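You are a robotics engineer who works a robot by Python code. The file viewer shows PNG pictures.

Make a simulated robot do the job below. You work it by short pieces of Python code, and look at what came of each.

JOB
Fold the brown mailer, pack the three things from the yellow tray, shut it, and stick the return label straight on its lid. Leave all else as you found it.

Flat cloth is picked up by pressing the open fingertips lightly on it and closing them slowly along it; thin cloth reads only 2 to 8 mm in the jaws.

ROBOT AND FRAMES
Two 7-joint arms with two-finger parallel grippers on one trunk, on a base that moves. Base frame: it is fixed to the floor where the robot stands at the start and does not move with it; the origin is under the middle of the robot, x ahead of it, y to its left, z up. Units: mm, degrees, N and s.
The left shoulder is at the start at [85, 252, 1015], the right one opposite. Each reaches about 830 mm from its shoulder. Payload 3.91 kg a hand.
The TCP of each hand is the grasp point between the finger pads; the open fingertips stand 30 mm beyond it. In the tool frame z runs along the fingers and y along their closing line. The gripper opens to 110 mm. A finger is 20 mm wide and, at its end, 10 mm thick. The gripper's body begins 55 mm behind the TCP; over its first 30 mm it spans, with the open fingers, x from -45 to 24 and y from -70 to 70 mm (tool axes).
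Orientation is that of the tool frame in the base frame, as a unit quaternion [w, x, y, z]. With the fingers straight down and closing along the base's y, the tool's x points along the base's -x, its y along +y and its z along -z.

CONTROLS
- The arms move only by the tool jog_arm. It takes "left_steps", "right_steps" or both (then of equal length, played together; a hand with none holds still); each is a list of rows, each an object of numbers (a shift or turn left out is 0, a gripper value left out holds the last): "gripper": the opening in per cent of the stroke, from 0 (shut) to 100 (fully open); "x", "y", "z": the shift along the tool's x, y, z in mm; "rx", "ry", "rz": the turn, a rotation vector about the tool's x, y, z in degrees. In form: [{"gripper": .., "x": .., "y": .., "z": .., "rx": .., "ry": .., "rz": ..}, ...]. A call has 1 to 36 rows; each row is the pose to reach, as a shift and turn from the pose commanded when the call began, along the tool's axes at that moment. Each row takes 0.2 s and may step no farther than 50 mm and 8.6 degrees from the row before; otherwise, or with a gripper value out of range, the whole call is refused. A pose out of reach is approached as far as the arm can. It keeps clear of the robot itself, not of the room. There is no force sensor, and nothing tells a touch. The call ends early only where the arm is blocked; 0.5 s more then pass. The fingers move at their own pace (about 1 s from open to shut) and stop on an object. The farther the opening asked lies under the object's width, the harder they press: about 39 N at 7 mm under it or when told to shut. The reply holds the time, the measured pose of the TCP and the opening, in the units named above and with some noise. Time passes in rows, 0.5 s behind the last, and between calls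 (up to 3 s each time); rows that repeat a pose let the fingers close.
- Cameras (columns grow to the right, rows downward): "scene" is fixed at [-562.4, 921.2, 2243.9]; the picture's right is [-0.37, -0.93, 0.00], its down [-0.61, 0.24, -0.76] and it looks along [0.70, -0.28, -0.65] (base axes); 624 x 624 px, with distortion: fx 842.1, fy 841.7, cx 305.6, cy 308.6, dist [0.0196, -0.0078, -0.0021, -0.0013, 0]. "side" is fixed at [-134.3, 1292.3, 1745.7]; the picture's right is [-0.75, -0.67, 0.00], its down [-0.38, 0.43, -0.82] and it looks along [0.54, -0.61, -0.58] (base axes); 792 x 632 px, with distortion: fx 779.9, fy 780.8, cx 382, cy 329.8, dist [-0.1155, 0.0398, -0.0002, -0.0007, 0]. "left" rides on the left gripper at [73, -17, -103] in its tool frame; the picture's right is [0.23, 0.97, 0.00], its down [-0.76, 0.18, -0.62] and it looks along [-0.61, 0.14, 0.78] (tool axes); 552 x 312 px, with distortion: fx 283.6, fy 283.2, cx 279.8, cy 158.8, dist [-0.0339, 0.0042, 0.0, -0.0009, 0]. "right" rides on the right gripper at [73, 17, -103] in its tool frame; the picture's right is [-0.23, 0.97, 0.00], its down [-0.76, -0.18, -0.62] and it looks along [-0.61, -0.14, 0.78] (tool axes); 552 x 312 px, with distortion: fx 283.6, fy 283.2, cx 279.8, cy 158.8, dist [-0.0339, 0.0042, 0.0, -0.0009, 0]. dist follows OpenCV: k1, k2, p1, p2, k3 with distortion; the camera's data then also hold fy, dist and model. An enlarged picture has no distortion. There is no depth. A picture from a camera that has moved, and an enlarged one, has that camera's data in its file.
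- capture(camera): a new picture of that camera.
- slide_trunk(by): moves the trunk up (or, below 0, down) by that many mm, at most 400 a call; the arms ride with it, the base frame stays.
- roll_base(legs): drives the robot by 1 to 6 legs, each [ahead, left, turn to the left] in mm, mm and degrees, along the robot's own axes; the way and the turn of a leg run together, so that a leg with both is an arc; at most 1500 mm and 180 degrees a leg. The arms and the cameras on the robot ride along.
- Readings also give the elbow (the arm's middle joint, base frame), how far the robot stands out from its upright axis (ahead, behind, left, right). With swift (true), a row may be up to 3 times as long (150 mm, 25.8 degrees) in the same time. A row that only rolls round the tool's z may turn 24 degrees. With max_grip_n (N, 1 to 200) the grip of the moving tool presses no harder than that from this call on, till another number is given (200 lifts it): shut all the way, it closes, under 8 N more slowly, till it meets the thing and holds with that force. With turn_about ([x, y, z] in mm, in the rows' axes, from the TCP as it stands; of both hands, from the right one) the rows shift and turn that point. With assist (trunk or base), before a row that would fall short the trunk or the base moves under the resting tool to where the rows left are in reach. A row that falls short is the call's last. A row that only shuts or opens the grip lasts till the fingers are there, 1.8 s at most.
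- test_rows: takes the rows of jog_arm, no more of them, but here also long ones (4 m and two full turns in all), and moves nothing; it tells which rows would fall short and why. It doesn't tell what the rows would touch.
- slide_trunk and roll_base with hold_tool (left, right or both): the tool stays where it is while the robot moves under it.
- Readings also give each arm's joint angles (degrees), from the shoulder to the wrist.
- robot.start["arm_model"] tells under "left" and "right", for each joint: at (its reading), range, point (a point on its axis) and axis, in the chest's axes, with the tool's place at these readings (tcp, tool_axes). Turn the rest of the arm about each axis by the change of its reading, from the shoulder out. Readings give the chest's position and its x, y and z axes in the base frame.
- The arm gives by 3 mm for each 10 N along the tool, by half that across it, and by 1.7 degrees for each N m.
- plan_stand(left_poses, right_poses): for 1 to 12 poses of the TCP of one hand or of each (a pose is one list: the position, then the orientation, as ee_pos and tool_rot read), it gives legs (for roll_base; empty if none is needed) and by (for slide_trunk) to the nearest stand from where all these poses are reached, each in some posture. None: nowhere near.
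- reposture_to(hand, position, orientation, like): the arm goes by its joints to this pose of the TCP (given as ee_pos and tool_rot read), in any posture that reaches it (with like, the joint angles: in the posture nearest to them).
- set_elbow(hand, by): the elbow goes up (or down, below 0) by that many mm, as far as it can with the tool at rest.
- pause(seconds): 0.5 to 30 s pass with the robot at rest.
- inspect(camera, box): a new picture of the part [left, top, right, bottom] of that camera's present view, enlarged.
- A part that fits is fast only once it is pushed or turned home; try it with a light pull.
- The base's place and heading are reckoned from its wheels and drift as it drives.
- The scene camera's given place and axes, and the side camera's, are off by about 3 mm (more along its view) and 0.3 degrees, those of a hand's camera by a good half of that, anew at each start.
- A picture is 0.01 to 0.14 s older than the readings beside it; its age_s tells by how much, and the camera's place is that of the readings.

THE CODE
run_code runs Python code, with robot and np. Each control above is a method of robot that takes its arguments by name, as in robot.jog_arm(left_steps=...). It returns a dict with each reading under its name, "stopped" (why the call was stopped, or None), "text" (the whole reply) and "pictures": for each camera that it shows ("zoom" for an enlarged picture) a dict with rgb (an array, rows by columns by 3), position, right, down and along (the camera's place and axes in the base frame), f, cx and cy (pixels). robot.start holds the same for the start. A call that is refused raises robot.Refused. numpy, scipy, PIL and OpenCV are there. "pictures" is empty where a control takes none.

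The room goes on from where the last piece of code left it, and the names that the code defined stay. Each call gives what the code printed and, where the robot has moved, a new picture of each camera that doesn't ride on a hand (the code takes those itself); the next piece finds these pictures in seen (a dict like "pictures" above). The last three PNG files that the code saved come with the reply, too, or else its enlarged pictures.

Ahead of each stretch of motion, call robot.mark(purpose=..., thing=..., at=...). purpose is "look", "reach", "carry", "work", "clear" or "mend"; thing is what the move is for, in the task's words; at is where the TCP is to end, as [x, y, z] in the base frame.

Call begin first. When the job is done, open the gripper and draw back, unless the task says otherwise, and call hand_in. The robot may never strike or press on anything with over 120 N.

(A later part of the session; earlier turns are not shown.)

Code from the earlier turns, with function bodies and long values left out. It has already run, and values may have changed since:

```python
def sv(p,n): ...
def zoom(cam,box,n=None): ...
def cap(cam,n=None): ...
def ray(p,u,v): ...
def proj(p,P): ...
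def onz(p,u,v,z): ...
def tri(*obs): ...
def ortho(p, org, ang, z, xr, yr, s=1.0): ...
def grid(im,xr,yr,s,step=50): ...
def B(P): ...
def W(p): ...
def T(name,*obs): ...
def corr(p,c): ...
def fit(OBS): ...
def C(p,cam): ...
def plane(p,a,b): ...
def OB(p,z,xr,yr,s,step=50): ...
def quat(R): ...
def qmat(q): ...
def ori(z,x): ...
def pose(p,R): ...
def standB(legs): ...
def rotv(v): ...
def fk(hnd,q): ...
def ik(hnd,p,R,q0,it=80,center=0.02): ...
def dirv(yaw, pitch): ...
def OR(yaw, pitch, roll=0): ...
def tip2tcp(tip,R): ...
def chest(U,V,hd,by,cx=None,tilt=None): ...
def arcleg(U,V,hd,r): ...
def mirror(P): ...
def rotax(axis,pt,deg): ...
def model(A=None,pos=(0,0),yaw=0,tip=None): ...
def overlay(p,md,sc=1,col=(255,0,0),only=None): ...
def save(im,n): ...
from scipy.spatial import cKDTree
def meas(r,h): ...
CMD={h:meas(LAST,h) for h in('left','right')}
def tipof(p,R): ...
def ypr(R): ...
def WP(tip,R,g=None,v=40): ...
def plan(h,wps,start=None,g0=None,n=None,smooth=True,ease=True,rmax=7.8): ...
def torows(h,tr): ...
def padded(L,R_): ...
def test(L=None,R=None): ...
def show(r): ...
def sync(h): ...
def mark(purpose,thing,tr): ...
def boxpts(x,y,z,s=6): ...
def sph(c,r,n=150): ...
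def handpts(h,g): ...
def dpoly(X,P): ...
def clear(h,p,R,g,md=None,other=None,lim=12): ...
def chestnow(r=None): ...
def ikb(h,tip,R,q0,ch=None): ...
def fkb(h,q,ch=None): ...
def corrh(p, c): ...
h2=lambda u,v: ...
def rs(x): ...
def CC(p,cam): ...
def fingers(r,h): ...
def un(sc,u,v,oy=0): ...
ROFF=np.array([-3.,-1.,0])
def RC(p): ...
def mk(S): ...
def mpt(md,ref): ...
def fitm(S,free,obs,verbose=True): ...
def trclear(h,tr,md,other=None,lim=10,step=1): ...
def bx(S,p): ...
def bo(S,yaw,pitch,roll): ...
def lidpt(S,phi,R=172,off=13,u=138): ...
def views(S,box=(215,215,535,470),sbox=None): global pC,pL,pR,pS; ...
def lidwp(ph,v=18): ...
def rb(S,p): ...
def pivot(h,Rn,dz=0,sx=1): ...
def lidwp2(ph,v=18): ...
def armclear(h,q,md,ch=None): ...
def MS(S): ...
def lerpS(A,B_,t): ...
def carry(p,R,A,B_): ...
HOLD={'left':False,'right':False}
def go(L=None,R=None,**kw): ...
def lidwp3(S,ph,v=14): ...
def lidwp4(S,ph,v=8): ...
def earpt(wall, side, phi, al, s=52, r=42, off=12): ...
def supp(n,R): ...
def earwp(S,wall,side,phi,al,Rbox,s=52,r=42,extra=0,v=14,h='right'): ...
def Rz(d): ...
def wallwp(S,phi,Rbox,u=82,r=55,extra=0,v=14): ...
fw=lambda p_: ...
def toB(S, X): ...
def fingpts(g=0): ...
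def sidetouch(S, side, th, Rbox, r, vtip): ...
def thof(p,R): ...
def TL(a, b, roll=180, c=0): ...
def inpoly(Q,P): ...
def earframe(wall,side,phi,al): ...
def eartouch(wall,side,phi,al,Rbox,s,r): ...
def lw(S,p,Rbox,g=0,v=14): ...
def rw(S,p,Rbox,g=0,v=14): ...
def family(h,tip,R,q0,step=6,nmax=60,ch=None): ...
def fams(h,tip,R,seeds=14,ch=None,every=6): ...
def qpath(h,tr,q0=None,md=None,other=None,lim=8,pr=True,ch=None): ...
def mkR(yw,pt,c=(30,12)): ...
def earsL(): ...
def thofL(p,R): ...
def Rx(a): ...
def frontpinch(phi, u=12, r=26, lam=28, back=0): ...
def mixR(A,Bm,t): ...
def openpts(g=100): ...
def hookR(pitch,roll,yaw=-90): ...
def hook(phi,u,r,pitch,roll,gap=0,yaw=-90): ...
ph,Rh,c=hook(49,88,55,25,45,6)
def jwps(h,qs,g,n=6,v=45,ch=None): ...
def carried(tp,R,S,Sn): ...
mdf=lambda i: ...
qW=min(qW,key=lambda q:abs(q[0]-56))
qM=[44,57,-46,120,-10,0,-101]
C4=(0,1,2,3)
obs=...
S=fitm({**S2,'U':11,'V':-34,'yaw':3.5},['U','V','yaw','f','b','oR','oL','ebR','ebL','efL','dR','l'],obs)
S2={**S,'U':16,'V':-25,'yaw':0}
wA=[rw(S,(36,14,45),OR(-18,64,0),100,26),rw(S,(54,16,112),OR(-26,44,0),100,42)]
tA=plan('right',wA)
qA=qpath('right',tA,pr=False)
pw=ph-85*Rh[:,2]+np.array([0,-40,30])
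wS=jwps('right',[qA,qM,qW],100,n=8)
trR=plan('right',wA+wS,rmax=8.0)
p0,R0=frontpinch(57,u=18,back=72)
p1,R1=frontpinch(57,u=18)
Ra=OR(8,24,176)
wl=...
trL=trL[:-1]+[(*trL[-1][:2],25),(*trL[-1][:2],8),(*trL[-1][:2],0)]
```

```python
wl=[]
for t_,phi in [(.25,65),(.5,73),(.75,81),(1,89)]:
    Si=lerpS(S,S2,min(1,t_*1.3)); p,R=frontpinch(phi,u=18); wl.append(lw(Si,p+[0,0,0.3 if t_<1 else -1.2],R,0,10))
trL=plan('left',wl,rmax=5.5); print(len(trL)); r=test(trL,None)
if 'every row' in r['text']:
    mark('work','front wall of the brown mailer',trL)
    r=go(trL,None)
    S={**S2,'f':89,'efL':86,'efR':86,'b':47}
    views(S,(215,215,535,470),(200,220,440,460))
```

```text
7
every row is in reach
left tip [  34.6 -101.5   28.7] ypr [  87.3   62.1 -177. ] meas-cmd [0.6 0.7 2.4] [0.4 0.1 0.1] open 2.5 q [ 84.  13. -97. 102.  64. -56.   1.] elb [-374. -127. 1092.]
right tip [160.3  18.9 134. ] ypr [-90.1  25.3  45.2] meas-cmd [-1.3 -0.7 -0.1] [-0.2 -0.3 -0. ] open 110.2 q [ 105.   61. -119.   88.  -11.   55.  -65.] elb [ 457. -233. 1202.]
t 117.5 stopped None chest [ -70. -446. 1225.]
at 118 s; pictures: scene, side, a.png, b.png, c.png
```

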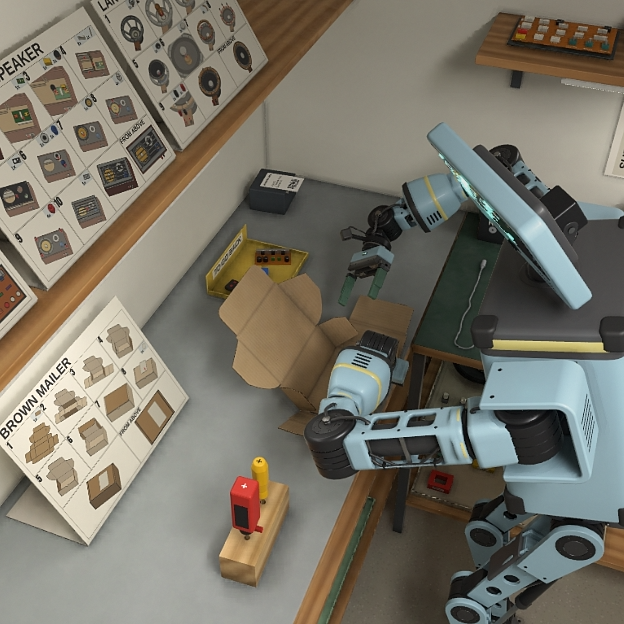

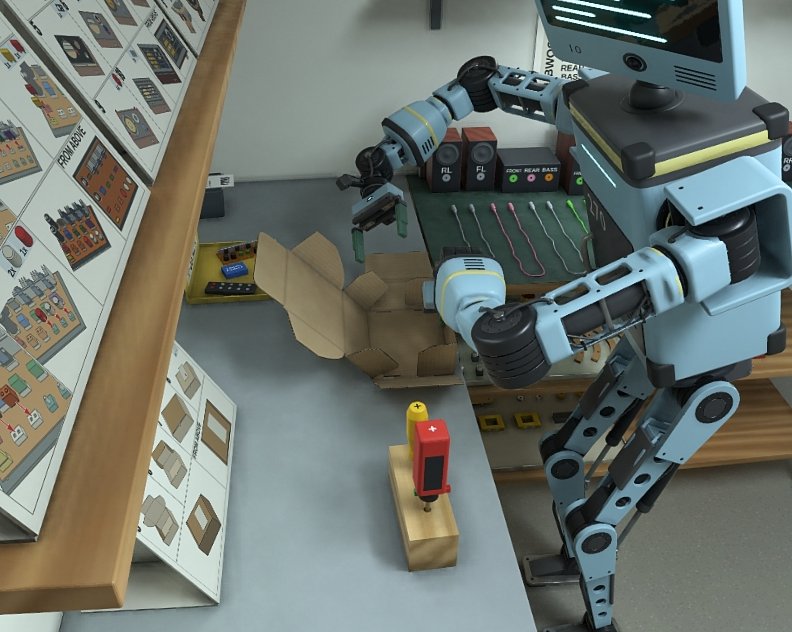

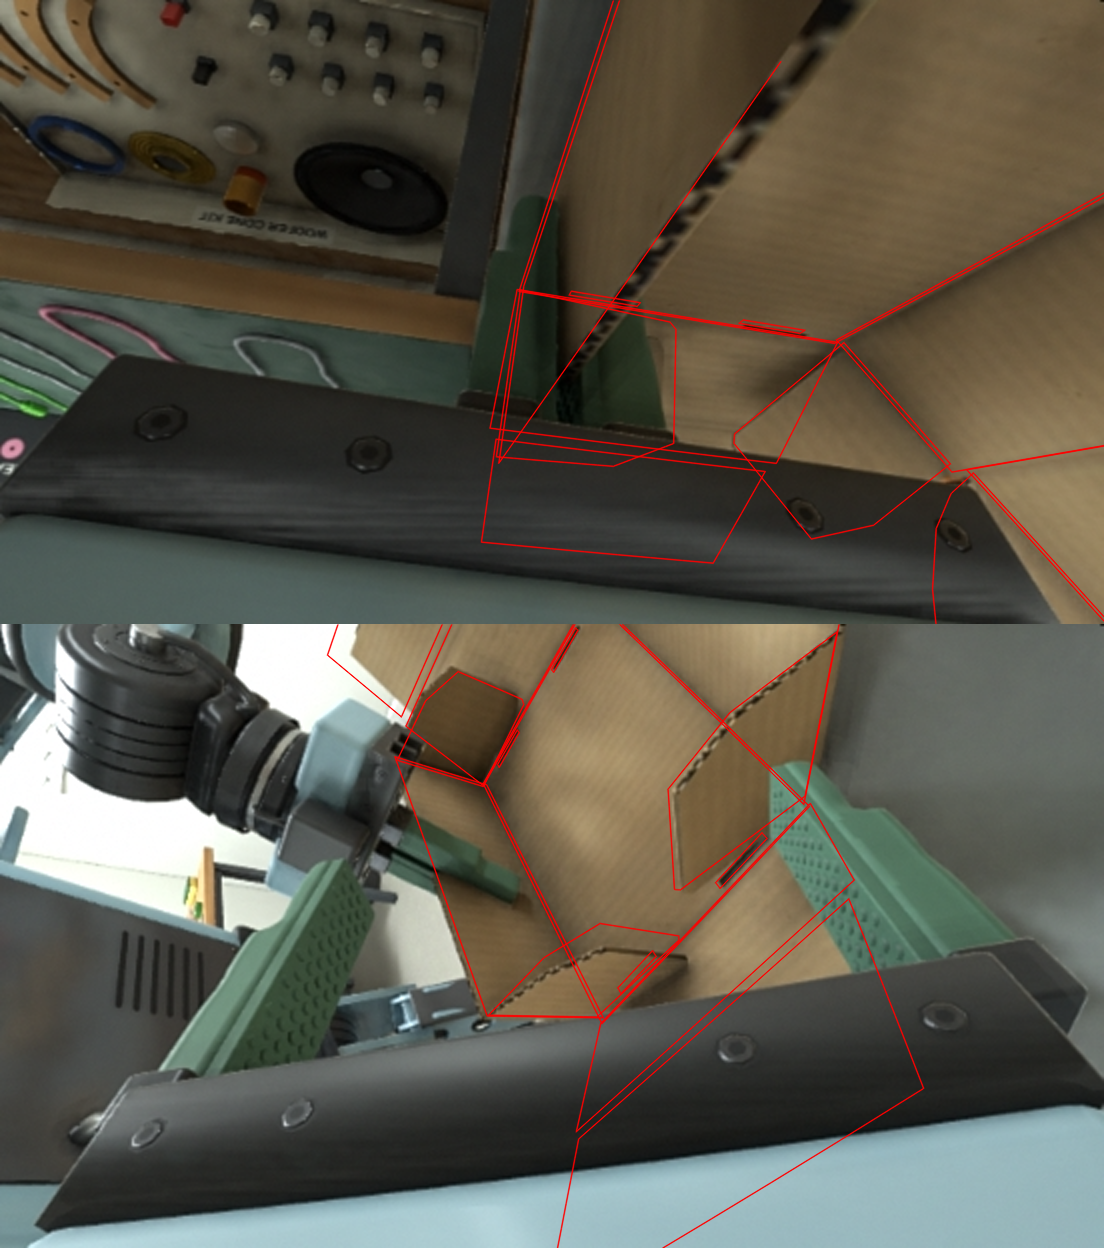

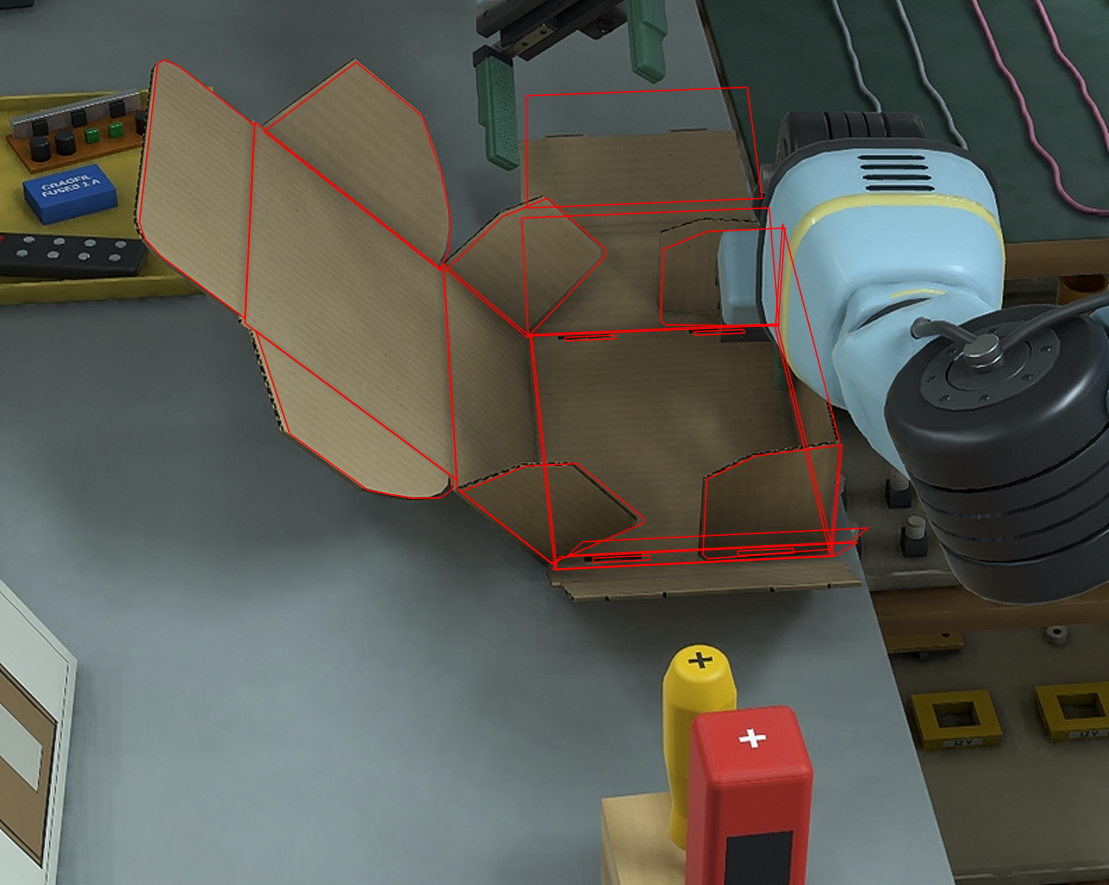

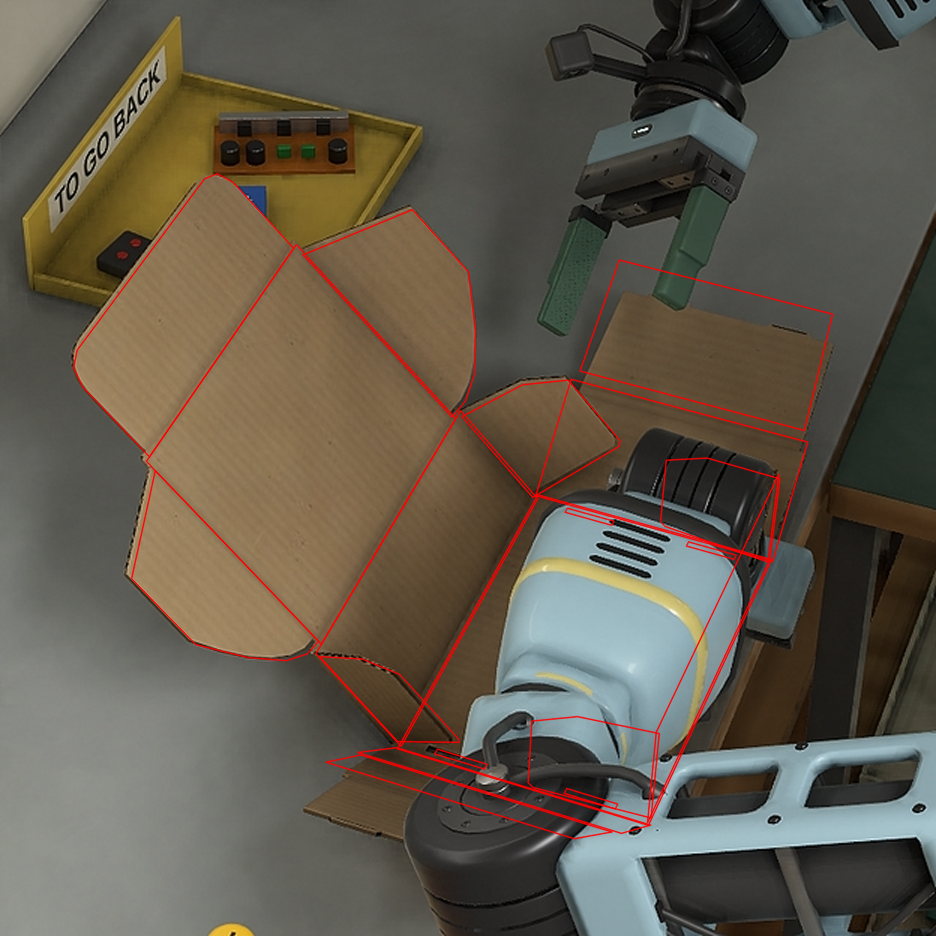

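```python
obs=[(pS,un(1.4,587,338),('sR40',C4)),(pS,un(1.4,719,332),('sR-40',C4)),(pR,un(2,742,859,624),('sR40',C4)),(pR,un(2,509,748,624),('sL-40',C4)),
(pC,un(1.5,622,293),('iR',2)),(pC,un(1.5,832,347),('iR',1)),(pS,un(1.4,524,139),('iR',2)),(pC,un(1.5,304,810),('iL',2)),(pS,un(1.4,572,600),('iL',2)),(pS,un(1.4,860,584),('iL',1)),(pR,un(2,351,653,624),('iL',1)),
(pS,un(1.4,354,59),('dR',5)),(pC,un(1.5,411,207),('dR',5)),(pS,un(1.4,282,431),('dL',5)),(pC,un(1.5,126,574),('dL',5)),
(pS,un(1.4,576,463),('ebL',3)),(pS,un(1.4,705,479),('efL',3)),(pR,un(2,457,670,624),('efL',3)),(pS,un(1.4,660,231),('efR',3)),(pR,un(2,603,949,624),('efR',3)),(pR,un(2,686,958,624),('efR',(1,2))),(pR,un(2,674,792,624),('ebR',3)),(pS,un(1.4,545,197),('ebR',3))]
S=fitm(S,['U','V','yaw','f','b','oR','oL','ebR','ebL','efL','efR','dR','l'],obs)
```

```text
{'U': 15.4, 'V': -22.2, 'yaw': -0.3, 'tip': 0, 'b': 48.3, 'l': -3.3, 'dR': 51.4, 'dL': 0.3, 'ebR': 73.6, 'f': 87.0, 'efR': 75.0, 'oR': 19.2, 'ebL': 69.7, 'efL': 85.0, 'oL': 33.5} [0.2 2.1 1.  2.9 3.9 2.6 0.8 1.1 2.2 1.4 2.1 0.5 0.4 0.7 0.6 1.  1.1 2.6 3.3 1.  0.9 0.3 0.6]
at 118 s; pictures: none, as the robot has not moved
```

```python
S.update(V=-23.2,U=15.6,yaw=-0.1,f=88)
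def frontgap(p,R,phi=91.2,al=75,side=1):
    # vertical gap between the front finger's underside and the front ear's top edge (box frame)
    sg=np.sign(R[1,1]); X=openpts()[1 if sg>0 else 0]@R.T+p
    E=np.array([earpt(-1,side,phi,al,s_,np.interp(s_,[0,47,73],[74,71,58]),o) for s_ in np.arange(0,73,1.) for o in(-1.5,0,1.5)])
    d,i=cKDTree(E[:,:2]).query(X[:,:2]); m=d<1.1; g=np.where(m,X[:,2]-E[i,2],1e9); k=np.argmin(g); return round(g[k]-.3,1),X[k].round()
for r_ in(48,52):
    p,R,c=hook(88.5,74,r_,20,4); print(r_,p.round(1),c,frontgap(p,R),frontgap(p,R,al=88),frontgap(p,R,al=65))
HK=[(48,56,24,44,5),(48,56,24,44,0),(58,56,23,35,0),(68,55.5,22,26,0),(78,55,21,17,0),(85,54,20,10,0),(88,53.5,20,6,0)]
for phi,r_,pt,ro,gp in HK:
    p,R,c=hook(phi,74,r_,pt,ro,gp); print(phi,p.round(1),c,frontgap(p,R,90) if phi>80 else '')
```

```text
48 [72.7 25.7 53. ] (112, 51) (np.float64(-8.9), array([119., -45.,  64.])) (np.float64(-10.9), array([113., -45.,  62.])) (np.float64(-6.0), array([126., -45.,  67.]))
52 [72.7 25.8 57. ] (112, 55) (np.float64(-4.9), array([119., -45.,  68.])) (np.float64(-6.9), array([113., -45.,  66.])) (np.float64(-2.0), array([126., -45.,  71.]))
48 [58.5 88.4 65.9] (113, 77) 
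48 [58.5 84.7 69.2] (113, 77) 
58 [61.7 70.3 72.6] (112, 61) 
68 [65.  55.5 72.4] (113, 62) 
78 [68.2 41.  69.2] (112, 59) 
85 [70.7 31.1 64. ] (112, 57) (np.float64(11.1), array([122., -35.,  84.]))
88 [72.  26.8 60.3] (112, 57) (np.float64(1.4), array([121., -37.,  75.]))
at 118 s; pictures: none, as the robot has not moved
```

```python
HK=[(48,54,24,49,5),(58,55,23,38,0),(68,55,22,28,0),(78,55,21,18,0),(85,54,20,10,0),(88,53.5,20,6,0),(88.5,52.5,20,4,0)]
p,R,c=hook(48,74,54,24,49,7)
wr=[rw(S,p-72*R[:,2]+[0,-3,3],R,100,25),rw(S,p-36*R[:,2],R,100,25)]
for i,(phi,r_,pt,ro,gp) in enumerate(HK):
    p,R,c=hook(phi,74,r_,pt,ro,gp); print(phi,p.round(1),c); wr.append(rw(S,p,R,100,[20,12,12,12,9,5,3][i]))
trR=plan('right',wr,rmax=6.5); print(len(trR))
def phiof(p,R):
    sg=np.sign(R[1,1]); X=toB(S,openpts()[0 if sg>0 else 1]@R.T+tipof(p,R)-ROFF); X=X[X[:,0]<113]
    return np.degrees(np.arctan2(X[:,2]-1.5,X[:,1]-78.5)).max() if len(X) else 0
Si={**S2}; p,R=frontpinch(91.5,u=18); pl=lw(S2,p+[0,0,-1.2],R,0,10)
trL=[(*CMD['left'],0)]*(len(trR)-7)+plan('left',[pl],n=3)
qR=qpath('right',trR,md=lambda i:mk({**S,'b':max(48,phiof(*trR[i][:2]))}),other=trL,lim=12); r=test(trL,trR)
```

```text
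48 [57.1 91.  67. ] (112, 56)
58 [60.8 72.1 73.5] (113, 59)
68 [64.3 56.5 73.4] (113, 61)
78 [67.9 41.4 70. ] (112, 59)
85 [70.7 31.1 64. ] (112, 57)
88 [72.  26.8 60.3] (112, 57)
88.5 [72.7 25.8 57.5] (112, 56)
16
0 [159.  32. 127.] [ 104.   59. -118.   83.   -9.   56.  -66.]  [ 448. -219. 1195.] {} {}
1 [151.  53. 113.] [ 101.   54. -117.   77.   -7.   58.  -66.]  [ 430. -200. 1184.] {} {}
2 [138.  64. 100.] [  99.   51. -116.   73.   -5.   58.  -66.]  [ 416. -186. 1174.] {} {}
3 [120.  67.  88.] [  97.   48. -116.   72.   -4.   56.  -66.]  [ 406. -178. 1166.] {'fing-b': 9, 'fing-ebR': 10} {}
4 [98. 68. 78.] [  96.   46. -116.   72.   -4.   54.  -67.]  [ 396. -171. 1159.] {'fing-b': 8, 'fing-l': 12, 'fing-ebR': 7} {}
5 [76. 67. 70.] [  95.   44. -115.   73.   -3.   51.  -67.]  [ 386. -164. 1153.] {'fing-b': 7, 'fing-l': 11, 'fing-ebR': 6, 'fing-dR': 11, 'body-ebR': 11, 'body-dR': 8, 'cam-dR': 8} {}
6 [70. 65. 68.] [  94.   43. -115.   73.   -3.   50.  -69.]  [ 385. -164. 1150.] {'fing-b': 5, 'fing-l': 8, 'fing-ebR': 5, 'fing-dR': 9, 'body-ebR': 4, 'body-dR': 5, 'cam-dR': 2} {}
7 [72. 53. 72.] [  94.   46. -113.   77.   -5.   49.  -74.]  [ 396. -173. 1151.] {'fing-b': 1, 'fing-l': 4, 'fing-ebR': 1, 'fing-dR': 4, 'body-ebR': 9, 'body-dR': 5, 'cam-dR': 2} {}
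8 [75. 43. 74.] [  93.   48. -112.   80.   -6.   48.  -80.]  [ 405. -181. 1149.] {'fing-b': 1, 'fing-l': 4, 'fing-ebR': 1, 'fing-dR': 5, 'body-dR': 6, 'cam-dR': 3} {}
9 [77. 33. 73.] [  91.   50. -110.   82.   -7.   47.  -86.]  [ 412. -189. 1146.] {'fing-b': 2, 'fing-l': 4, 'fing-ebR': 1, 'fing-dR': 4, 'body-dR': 5, 'cam-dR': 4} {}
10 [79. 24. 72.] [  89.   51. -109.   84.   -8.   47.  -93.]  [ 418. -197. 1142.] {'fing-b': 2, 'fing-l': 4, 'fing-ebR': 1, 'fing-dR': 4, 'body-dR': 6, 'cam-dR': 7} {}
11 [81. 15. 69.] [  88.   53. -107.   85.   -9.   47.  -99.]  [ 423. -204. 1137.] {'fing-b': 2, 'fing-l': 4, 'fing-ebR': 1, 'fing-dR': 4, 'body-dR': 7, 'cam-dR': 10} {}
12 [83.  8. 65.] [  85.   53. -105.   85.  -10.   47. -105.]  [ 426. -210. 1132.] {'fing-b': 2, 'fing-l': 4, 'fing-ebR': 1, 'fing-dR': 5, 'body-dR': 9} {}
13 [84.  4. 62.] [  84.   54. -104.   86.  -10.   47. -109.]  [ 428. -214. 1128.] {'fing-b': 2, 'fing-l': 4, 'fing-ebR': 1, 'fing-efR': 5, 'fing-dR': 5, 'body-dR': 10} {}
14 [85.  2. 59.] [  83.   54. -104.   86.  -11.   47. -112.]  [ 429. -215. 1126.] {'fing-b': 2, 'fing-l': 4, 'fing-ebR': 1, 'fing-efR': 0, 'fing-dR': 5, 'body-dR': 11} {}
15 [85.  1. 58.] [  83.   54. -103.   86.  -11.   47. -113.]  [ 429. -216. 1125.] {'fing-b': 2, 'fing-l': 4, 'fing-ebR': 1, 'fing-efR': 1, 'fing-dR': 5, 'body-dR': 12} {}
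every row is in reach
at 118 s; pictures: scene, side
```

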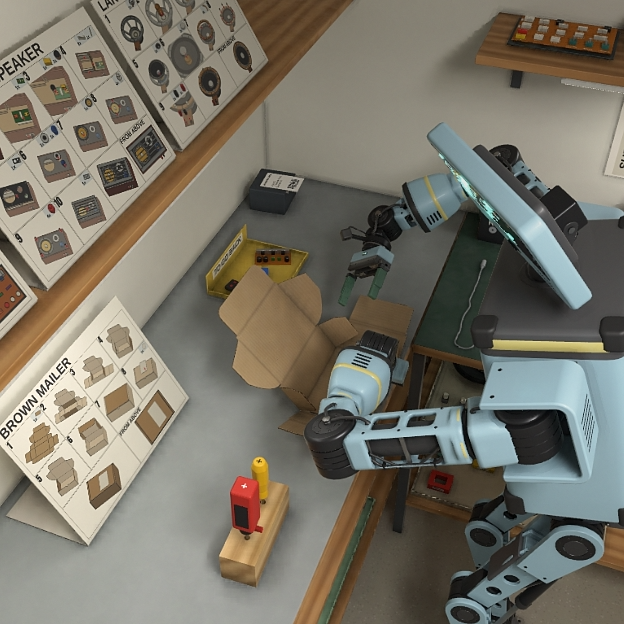

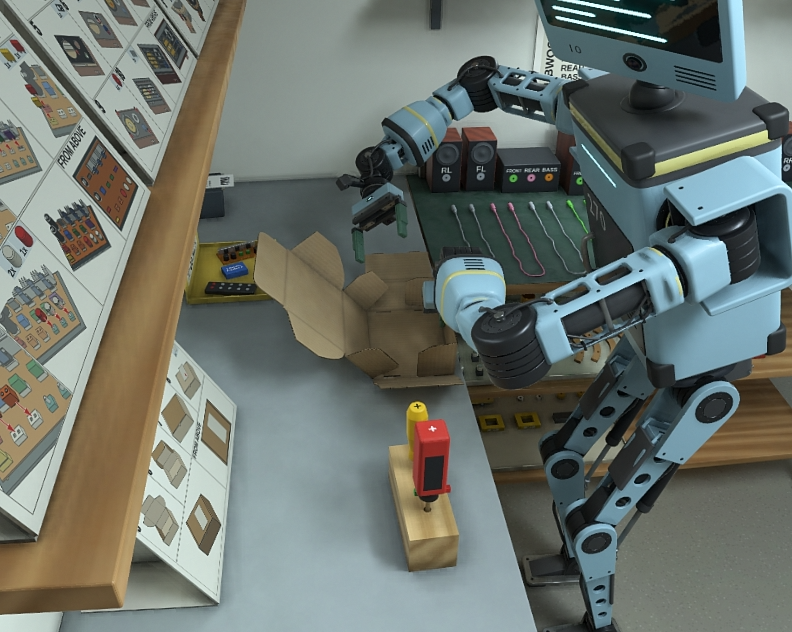

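```python
mark('work','back wall of the brown mailer',trR)
r=go(trL[:13],trR[:13])
S.update(b=85,f=90)
views(S,(215,195,535,450),(200,200,440,440))
```

```text
left tip [  36.4 -100.9   27.2] ypr [ 91.6  62.  177.8] meas-cmd [2.4 0.2 0.9] [0.5 0.  0.3] open 2.5 q [ 84.  12. -96. 100.  68. -55.  -1.] elb [-372. -131. 1090.]
right tip [83.3  8.3 66.3] ypr [-89.9  20.4  11.1] meas-cmd [0.2 0.4 1.7] [ 0.1 -0.3  0.1] open 110.2 q [  85.   53. -104.   86.  -11.   47. -104.] elb [ 429. -213. 1131.]
t 120.5 stopped None chest [ -69. -446. 1225.]
at 120 s; pictures: scene, side, a.png, b.png, c.png
```

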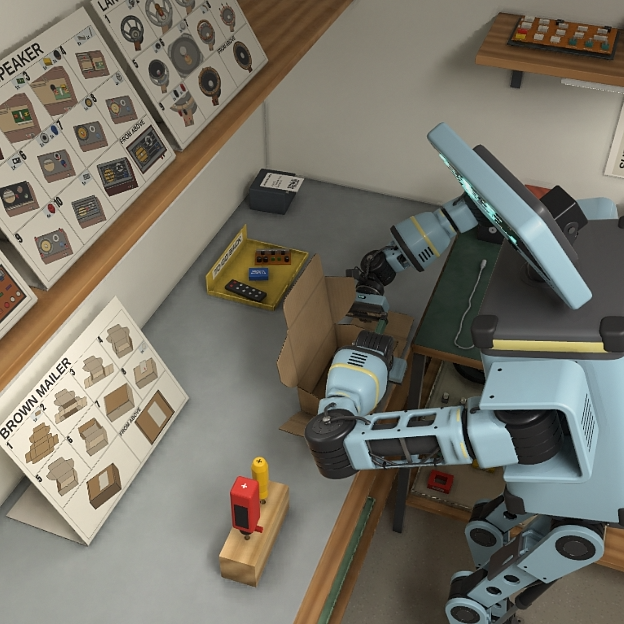

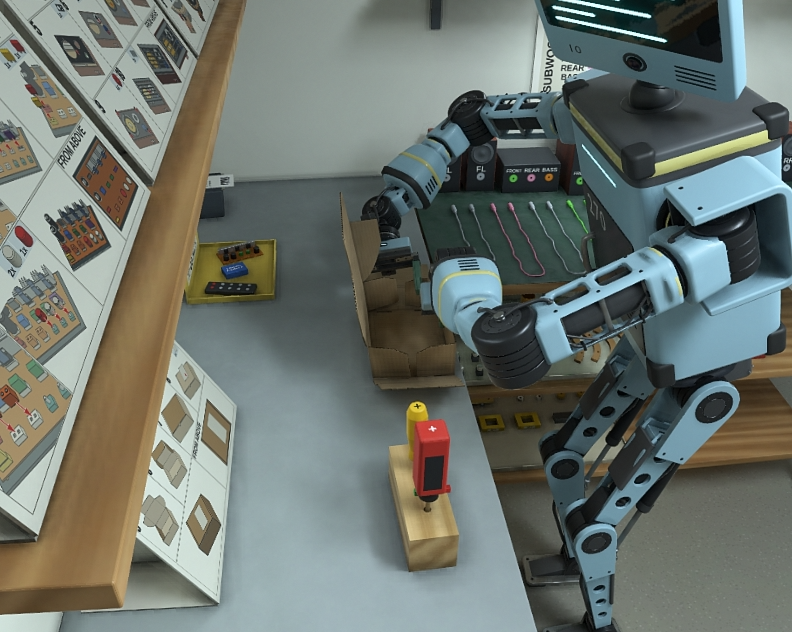

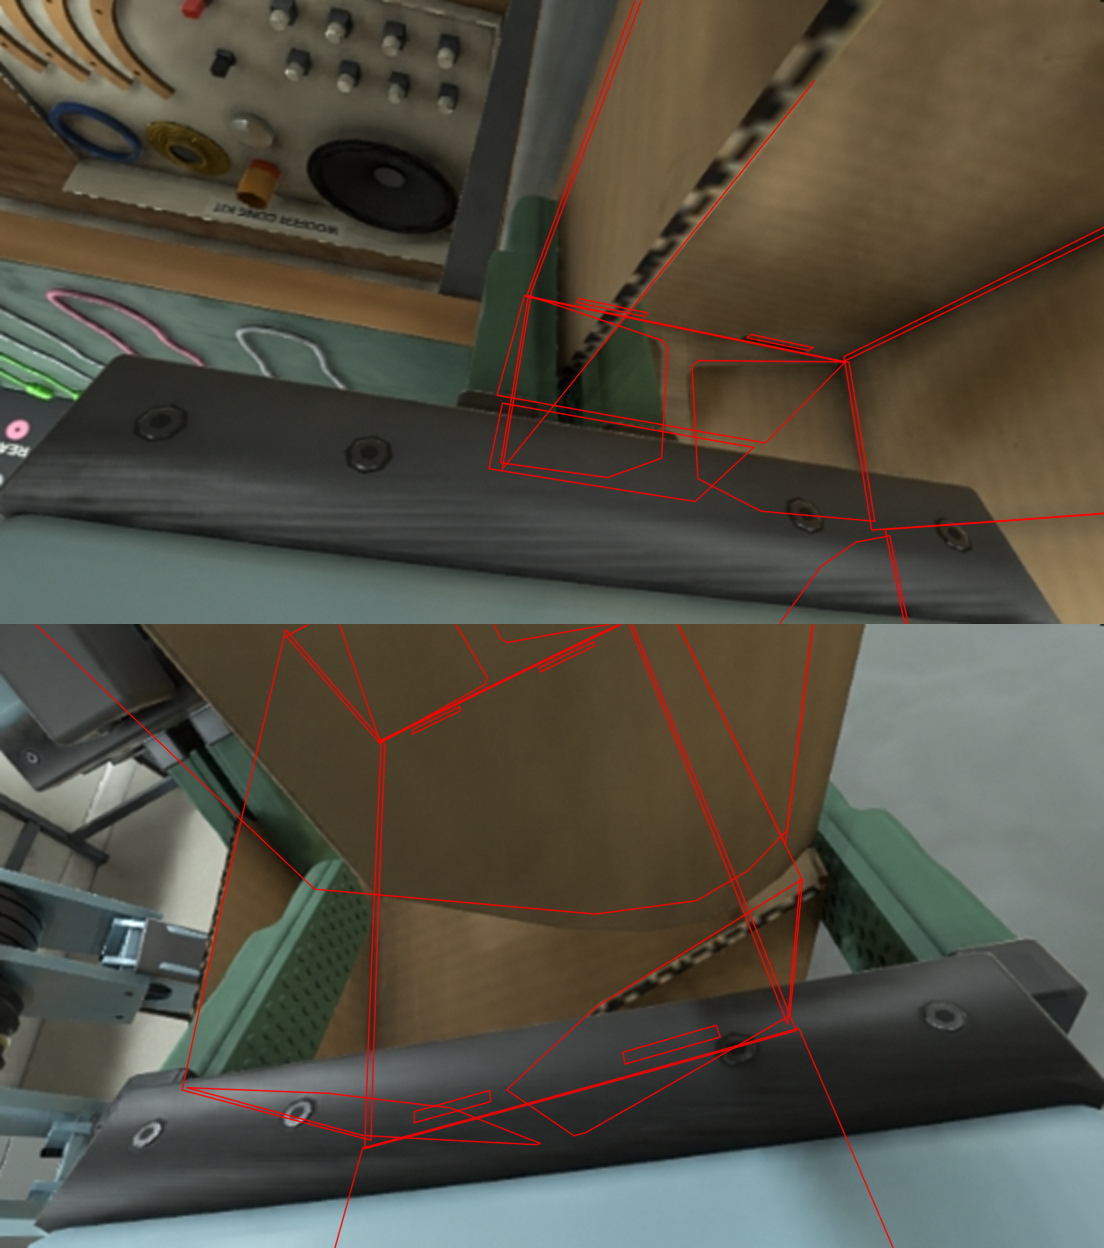

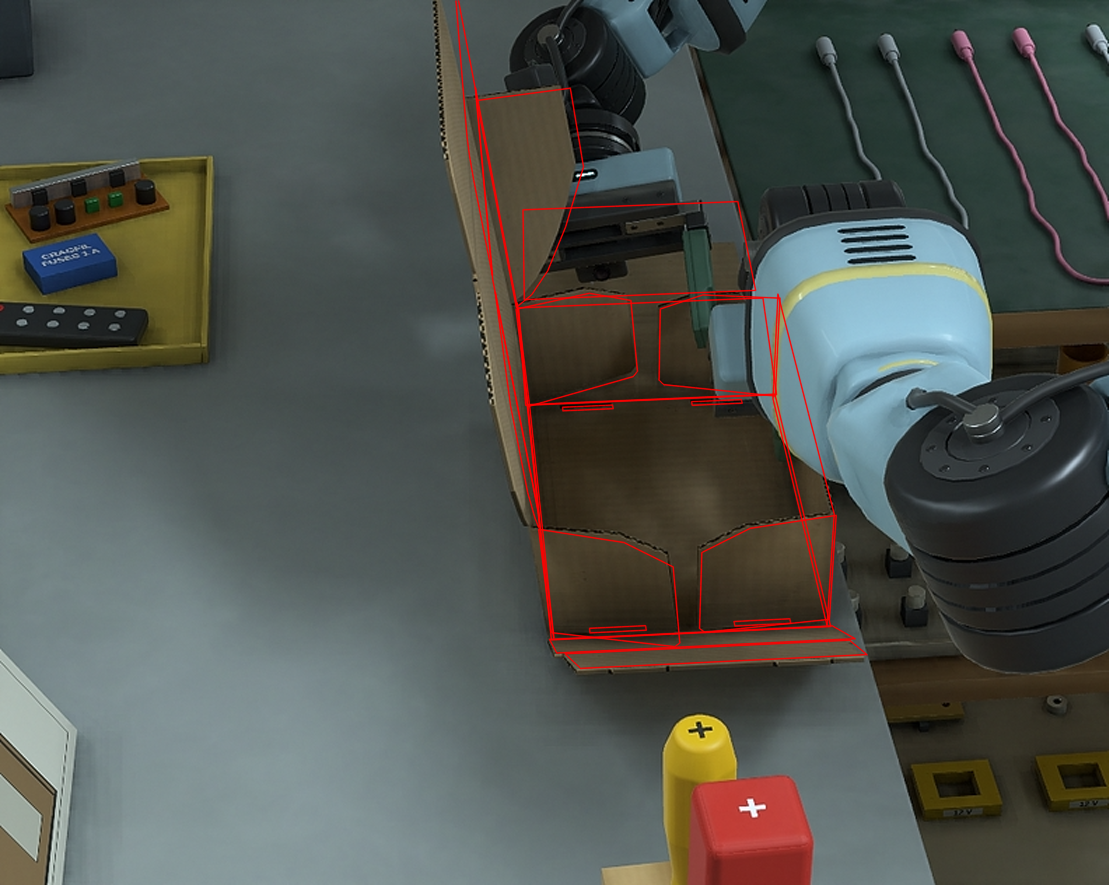

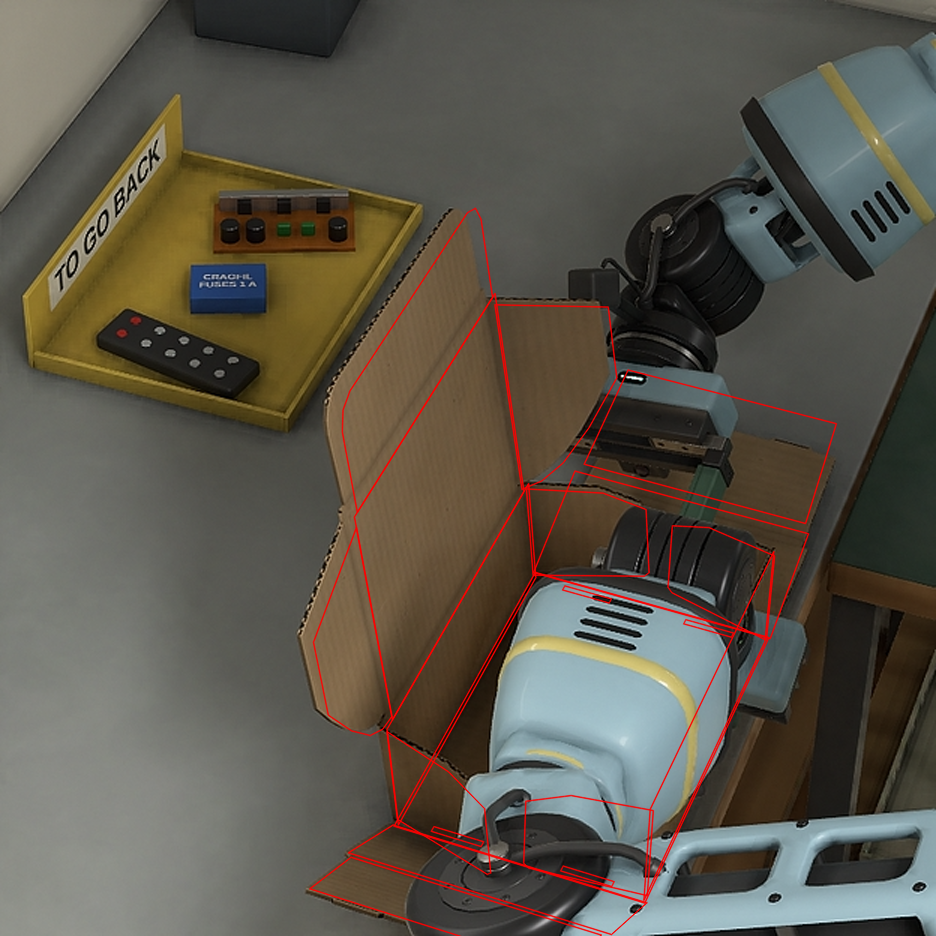

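```python
wr=[]
for phi,r_,pt,ro,v_ in[(88,53.5,20,6,5),(89.5,52,20,4,3)]:
    p,R,c=hook(phi,74,r_,pt,ro,0); wr.append(rw(S,p+[0,-.5,0],R,100,v_))
trR=plan('right',wr,rmax=3.5); print(len(trR))
mark('work','front-right ear and back wall (hold upright)',trR)
r=go(None,trR); HOLD['right']=True
S.update(b=88,f=91,oR=8,ebL=82)
views(S,(275,235,475,395),None)
```

```text
4
left tip [  36.  -101.2   27.1] ypr [ 92.3  62.1 177.2] meas-cmd [ 2.1 -0.   0.8] [0.2 0.2 0.1] open 2.5 q [ 84.  12. -96. 100.  68. -55.  -1.] elb [-372. -131. 1090.]
right tip [85.   1.5 59.7] ypr [-89.9  19.9   4.5] meas-cmd [-0.4  1.5  2.6] [-0.5  0.1 -0.2] open 110.2 q [  83.   54. -102.   86.  -12.   47. -111.] elb [ 432. -217. 1123.]
t 121.6 stopped None chest [ -69. -446. 1225.]
at 122 s; pictures: scene, side, a.png, b.png
```

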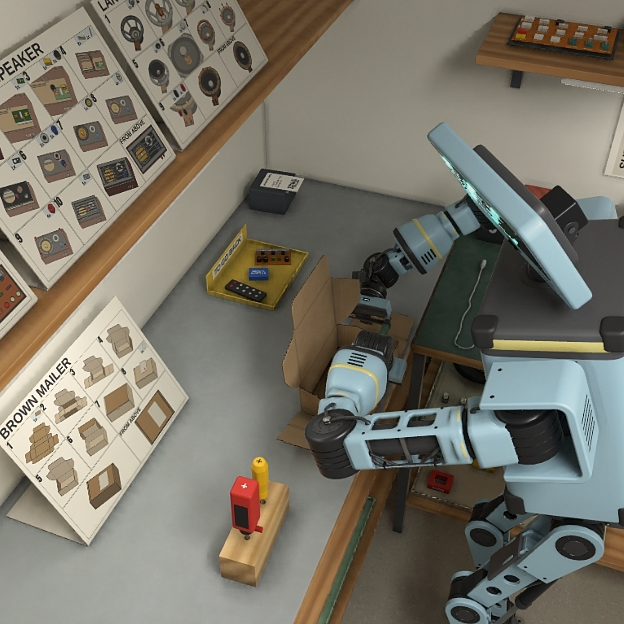

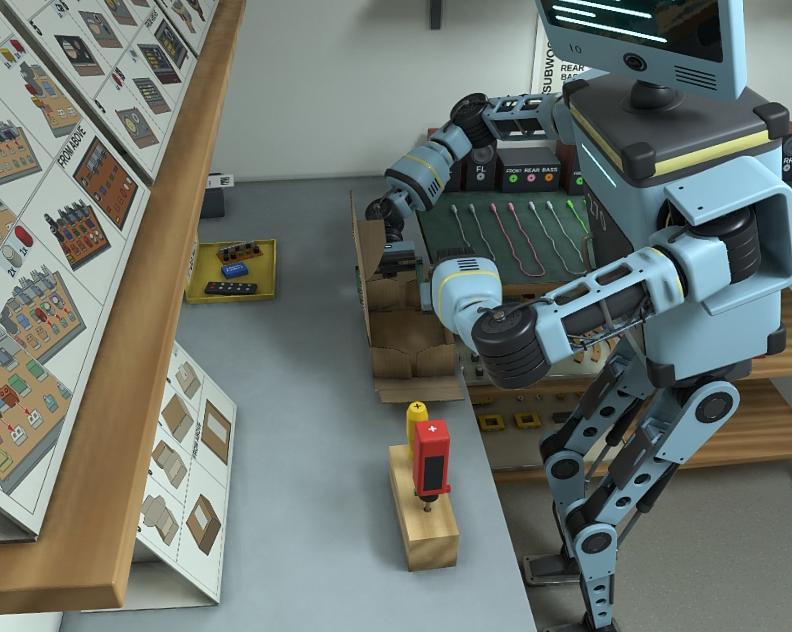

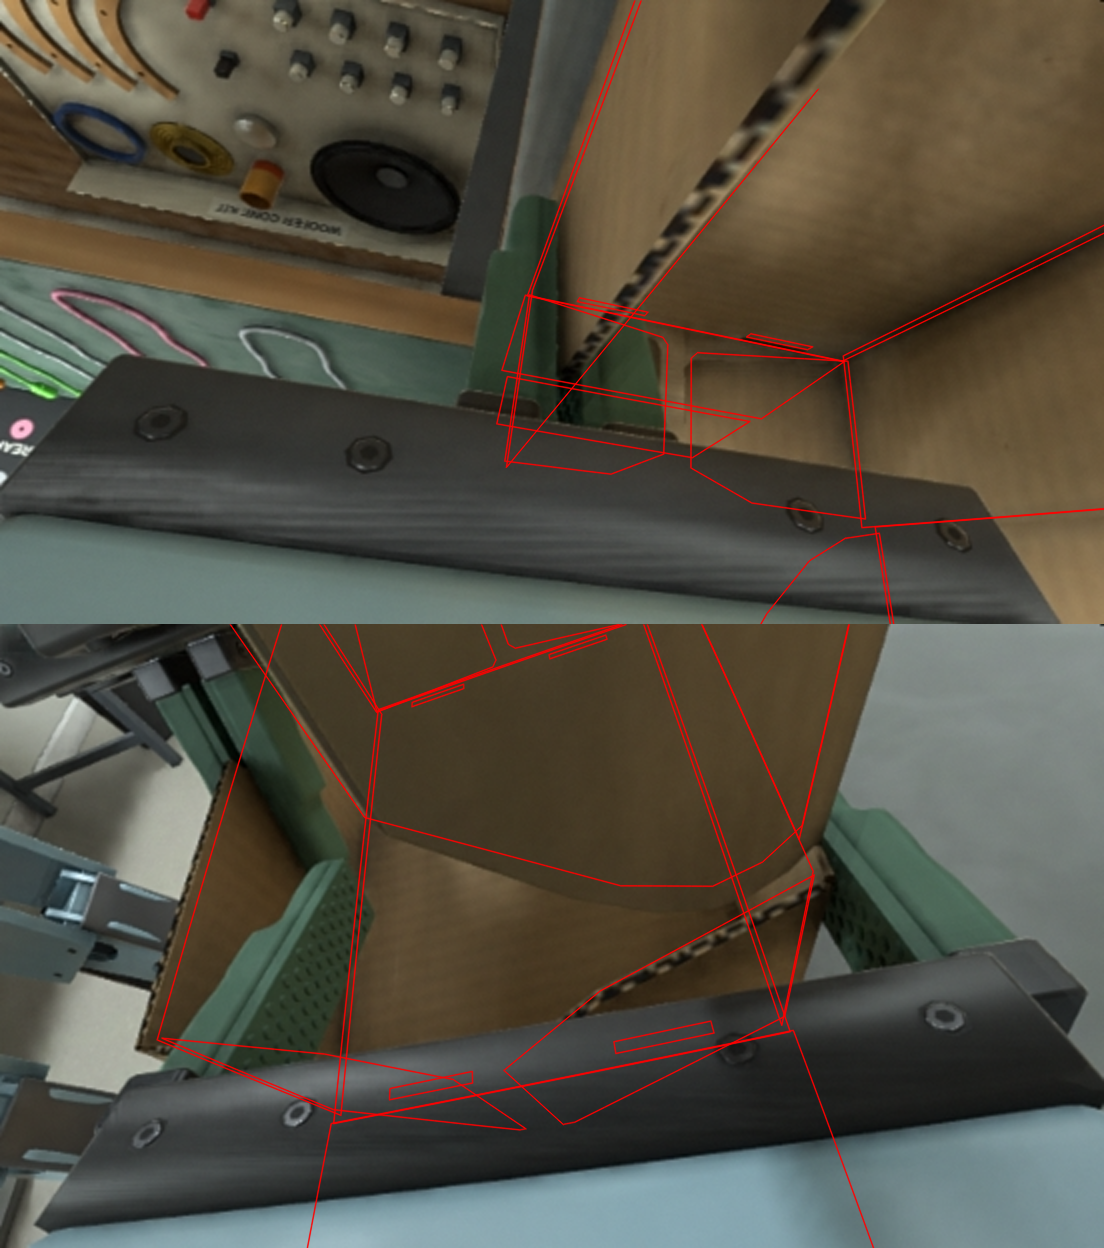

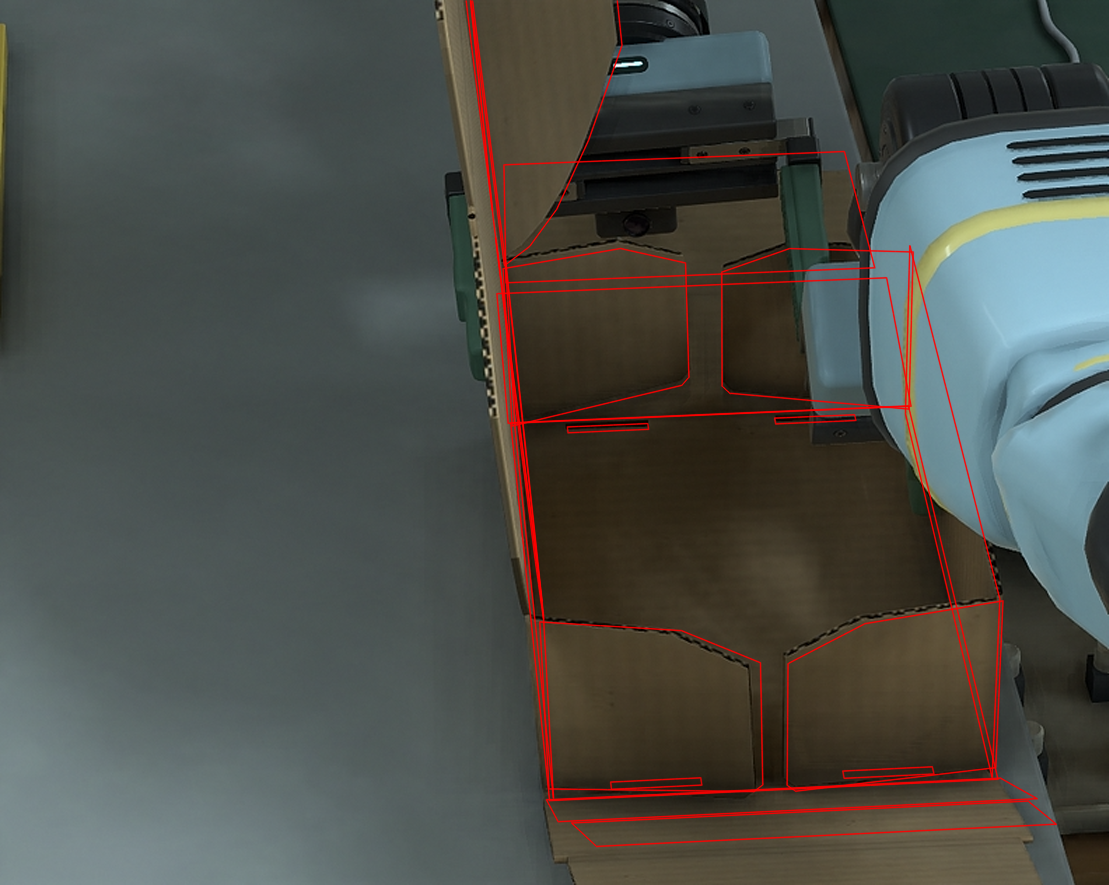

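```python
pC=CC(zoom('scene',[230,290,430,490]),'scene'); pS2=CC(zoom('side',[335,285,495,413]),'side')
save(overlay(pC,mk({**S,'oL':22}),1.5),'c.png'); save(overlay(pS2,mk({**S,'oL':22}),1.4),'b.png')
```

```text
at 122 s; pictures: c.png, b.png
```

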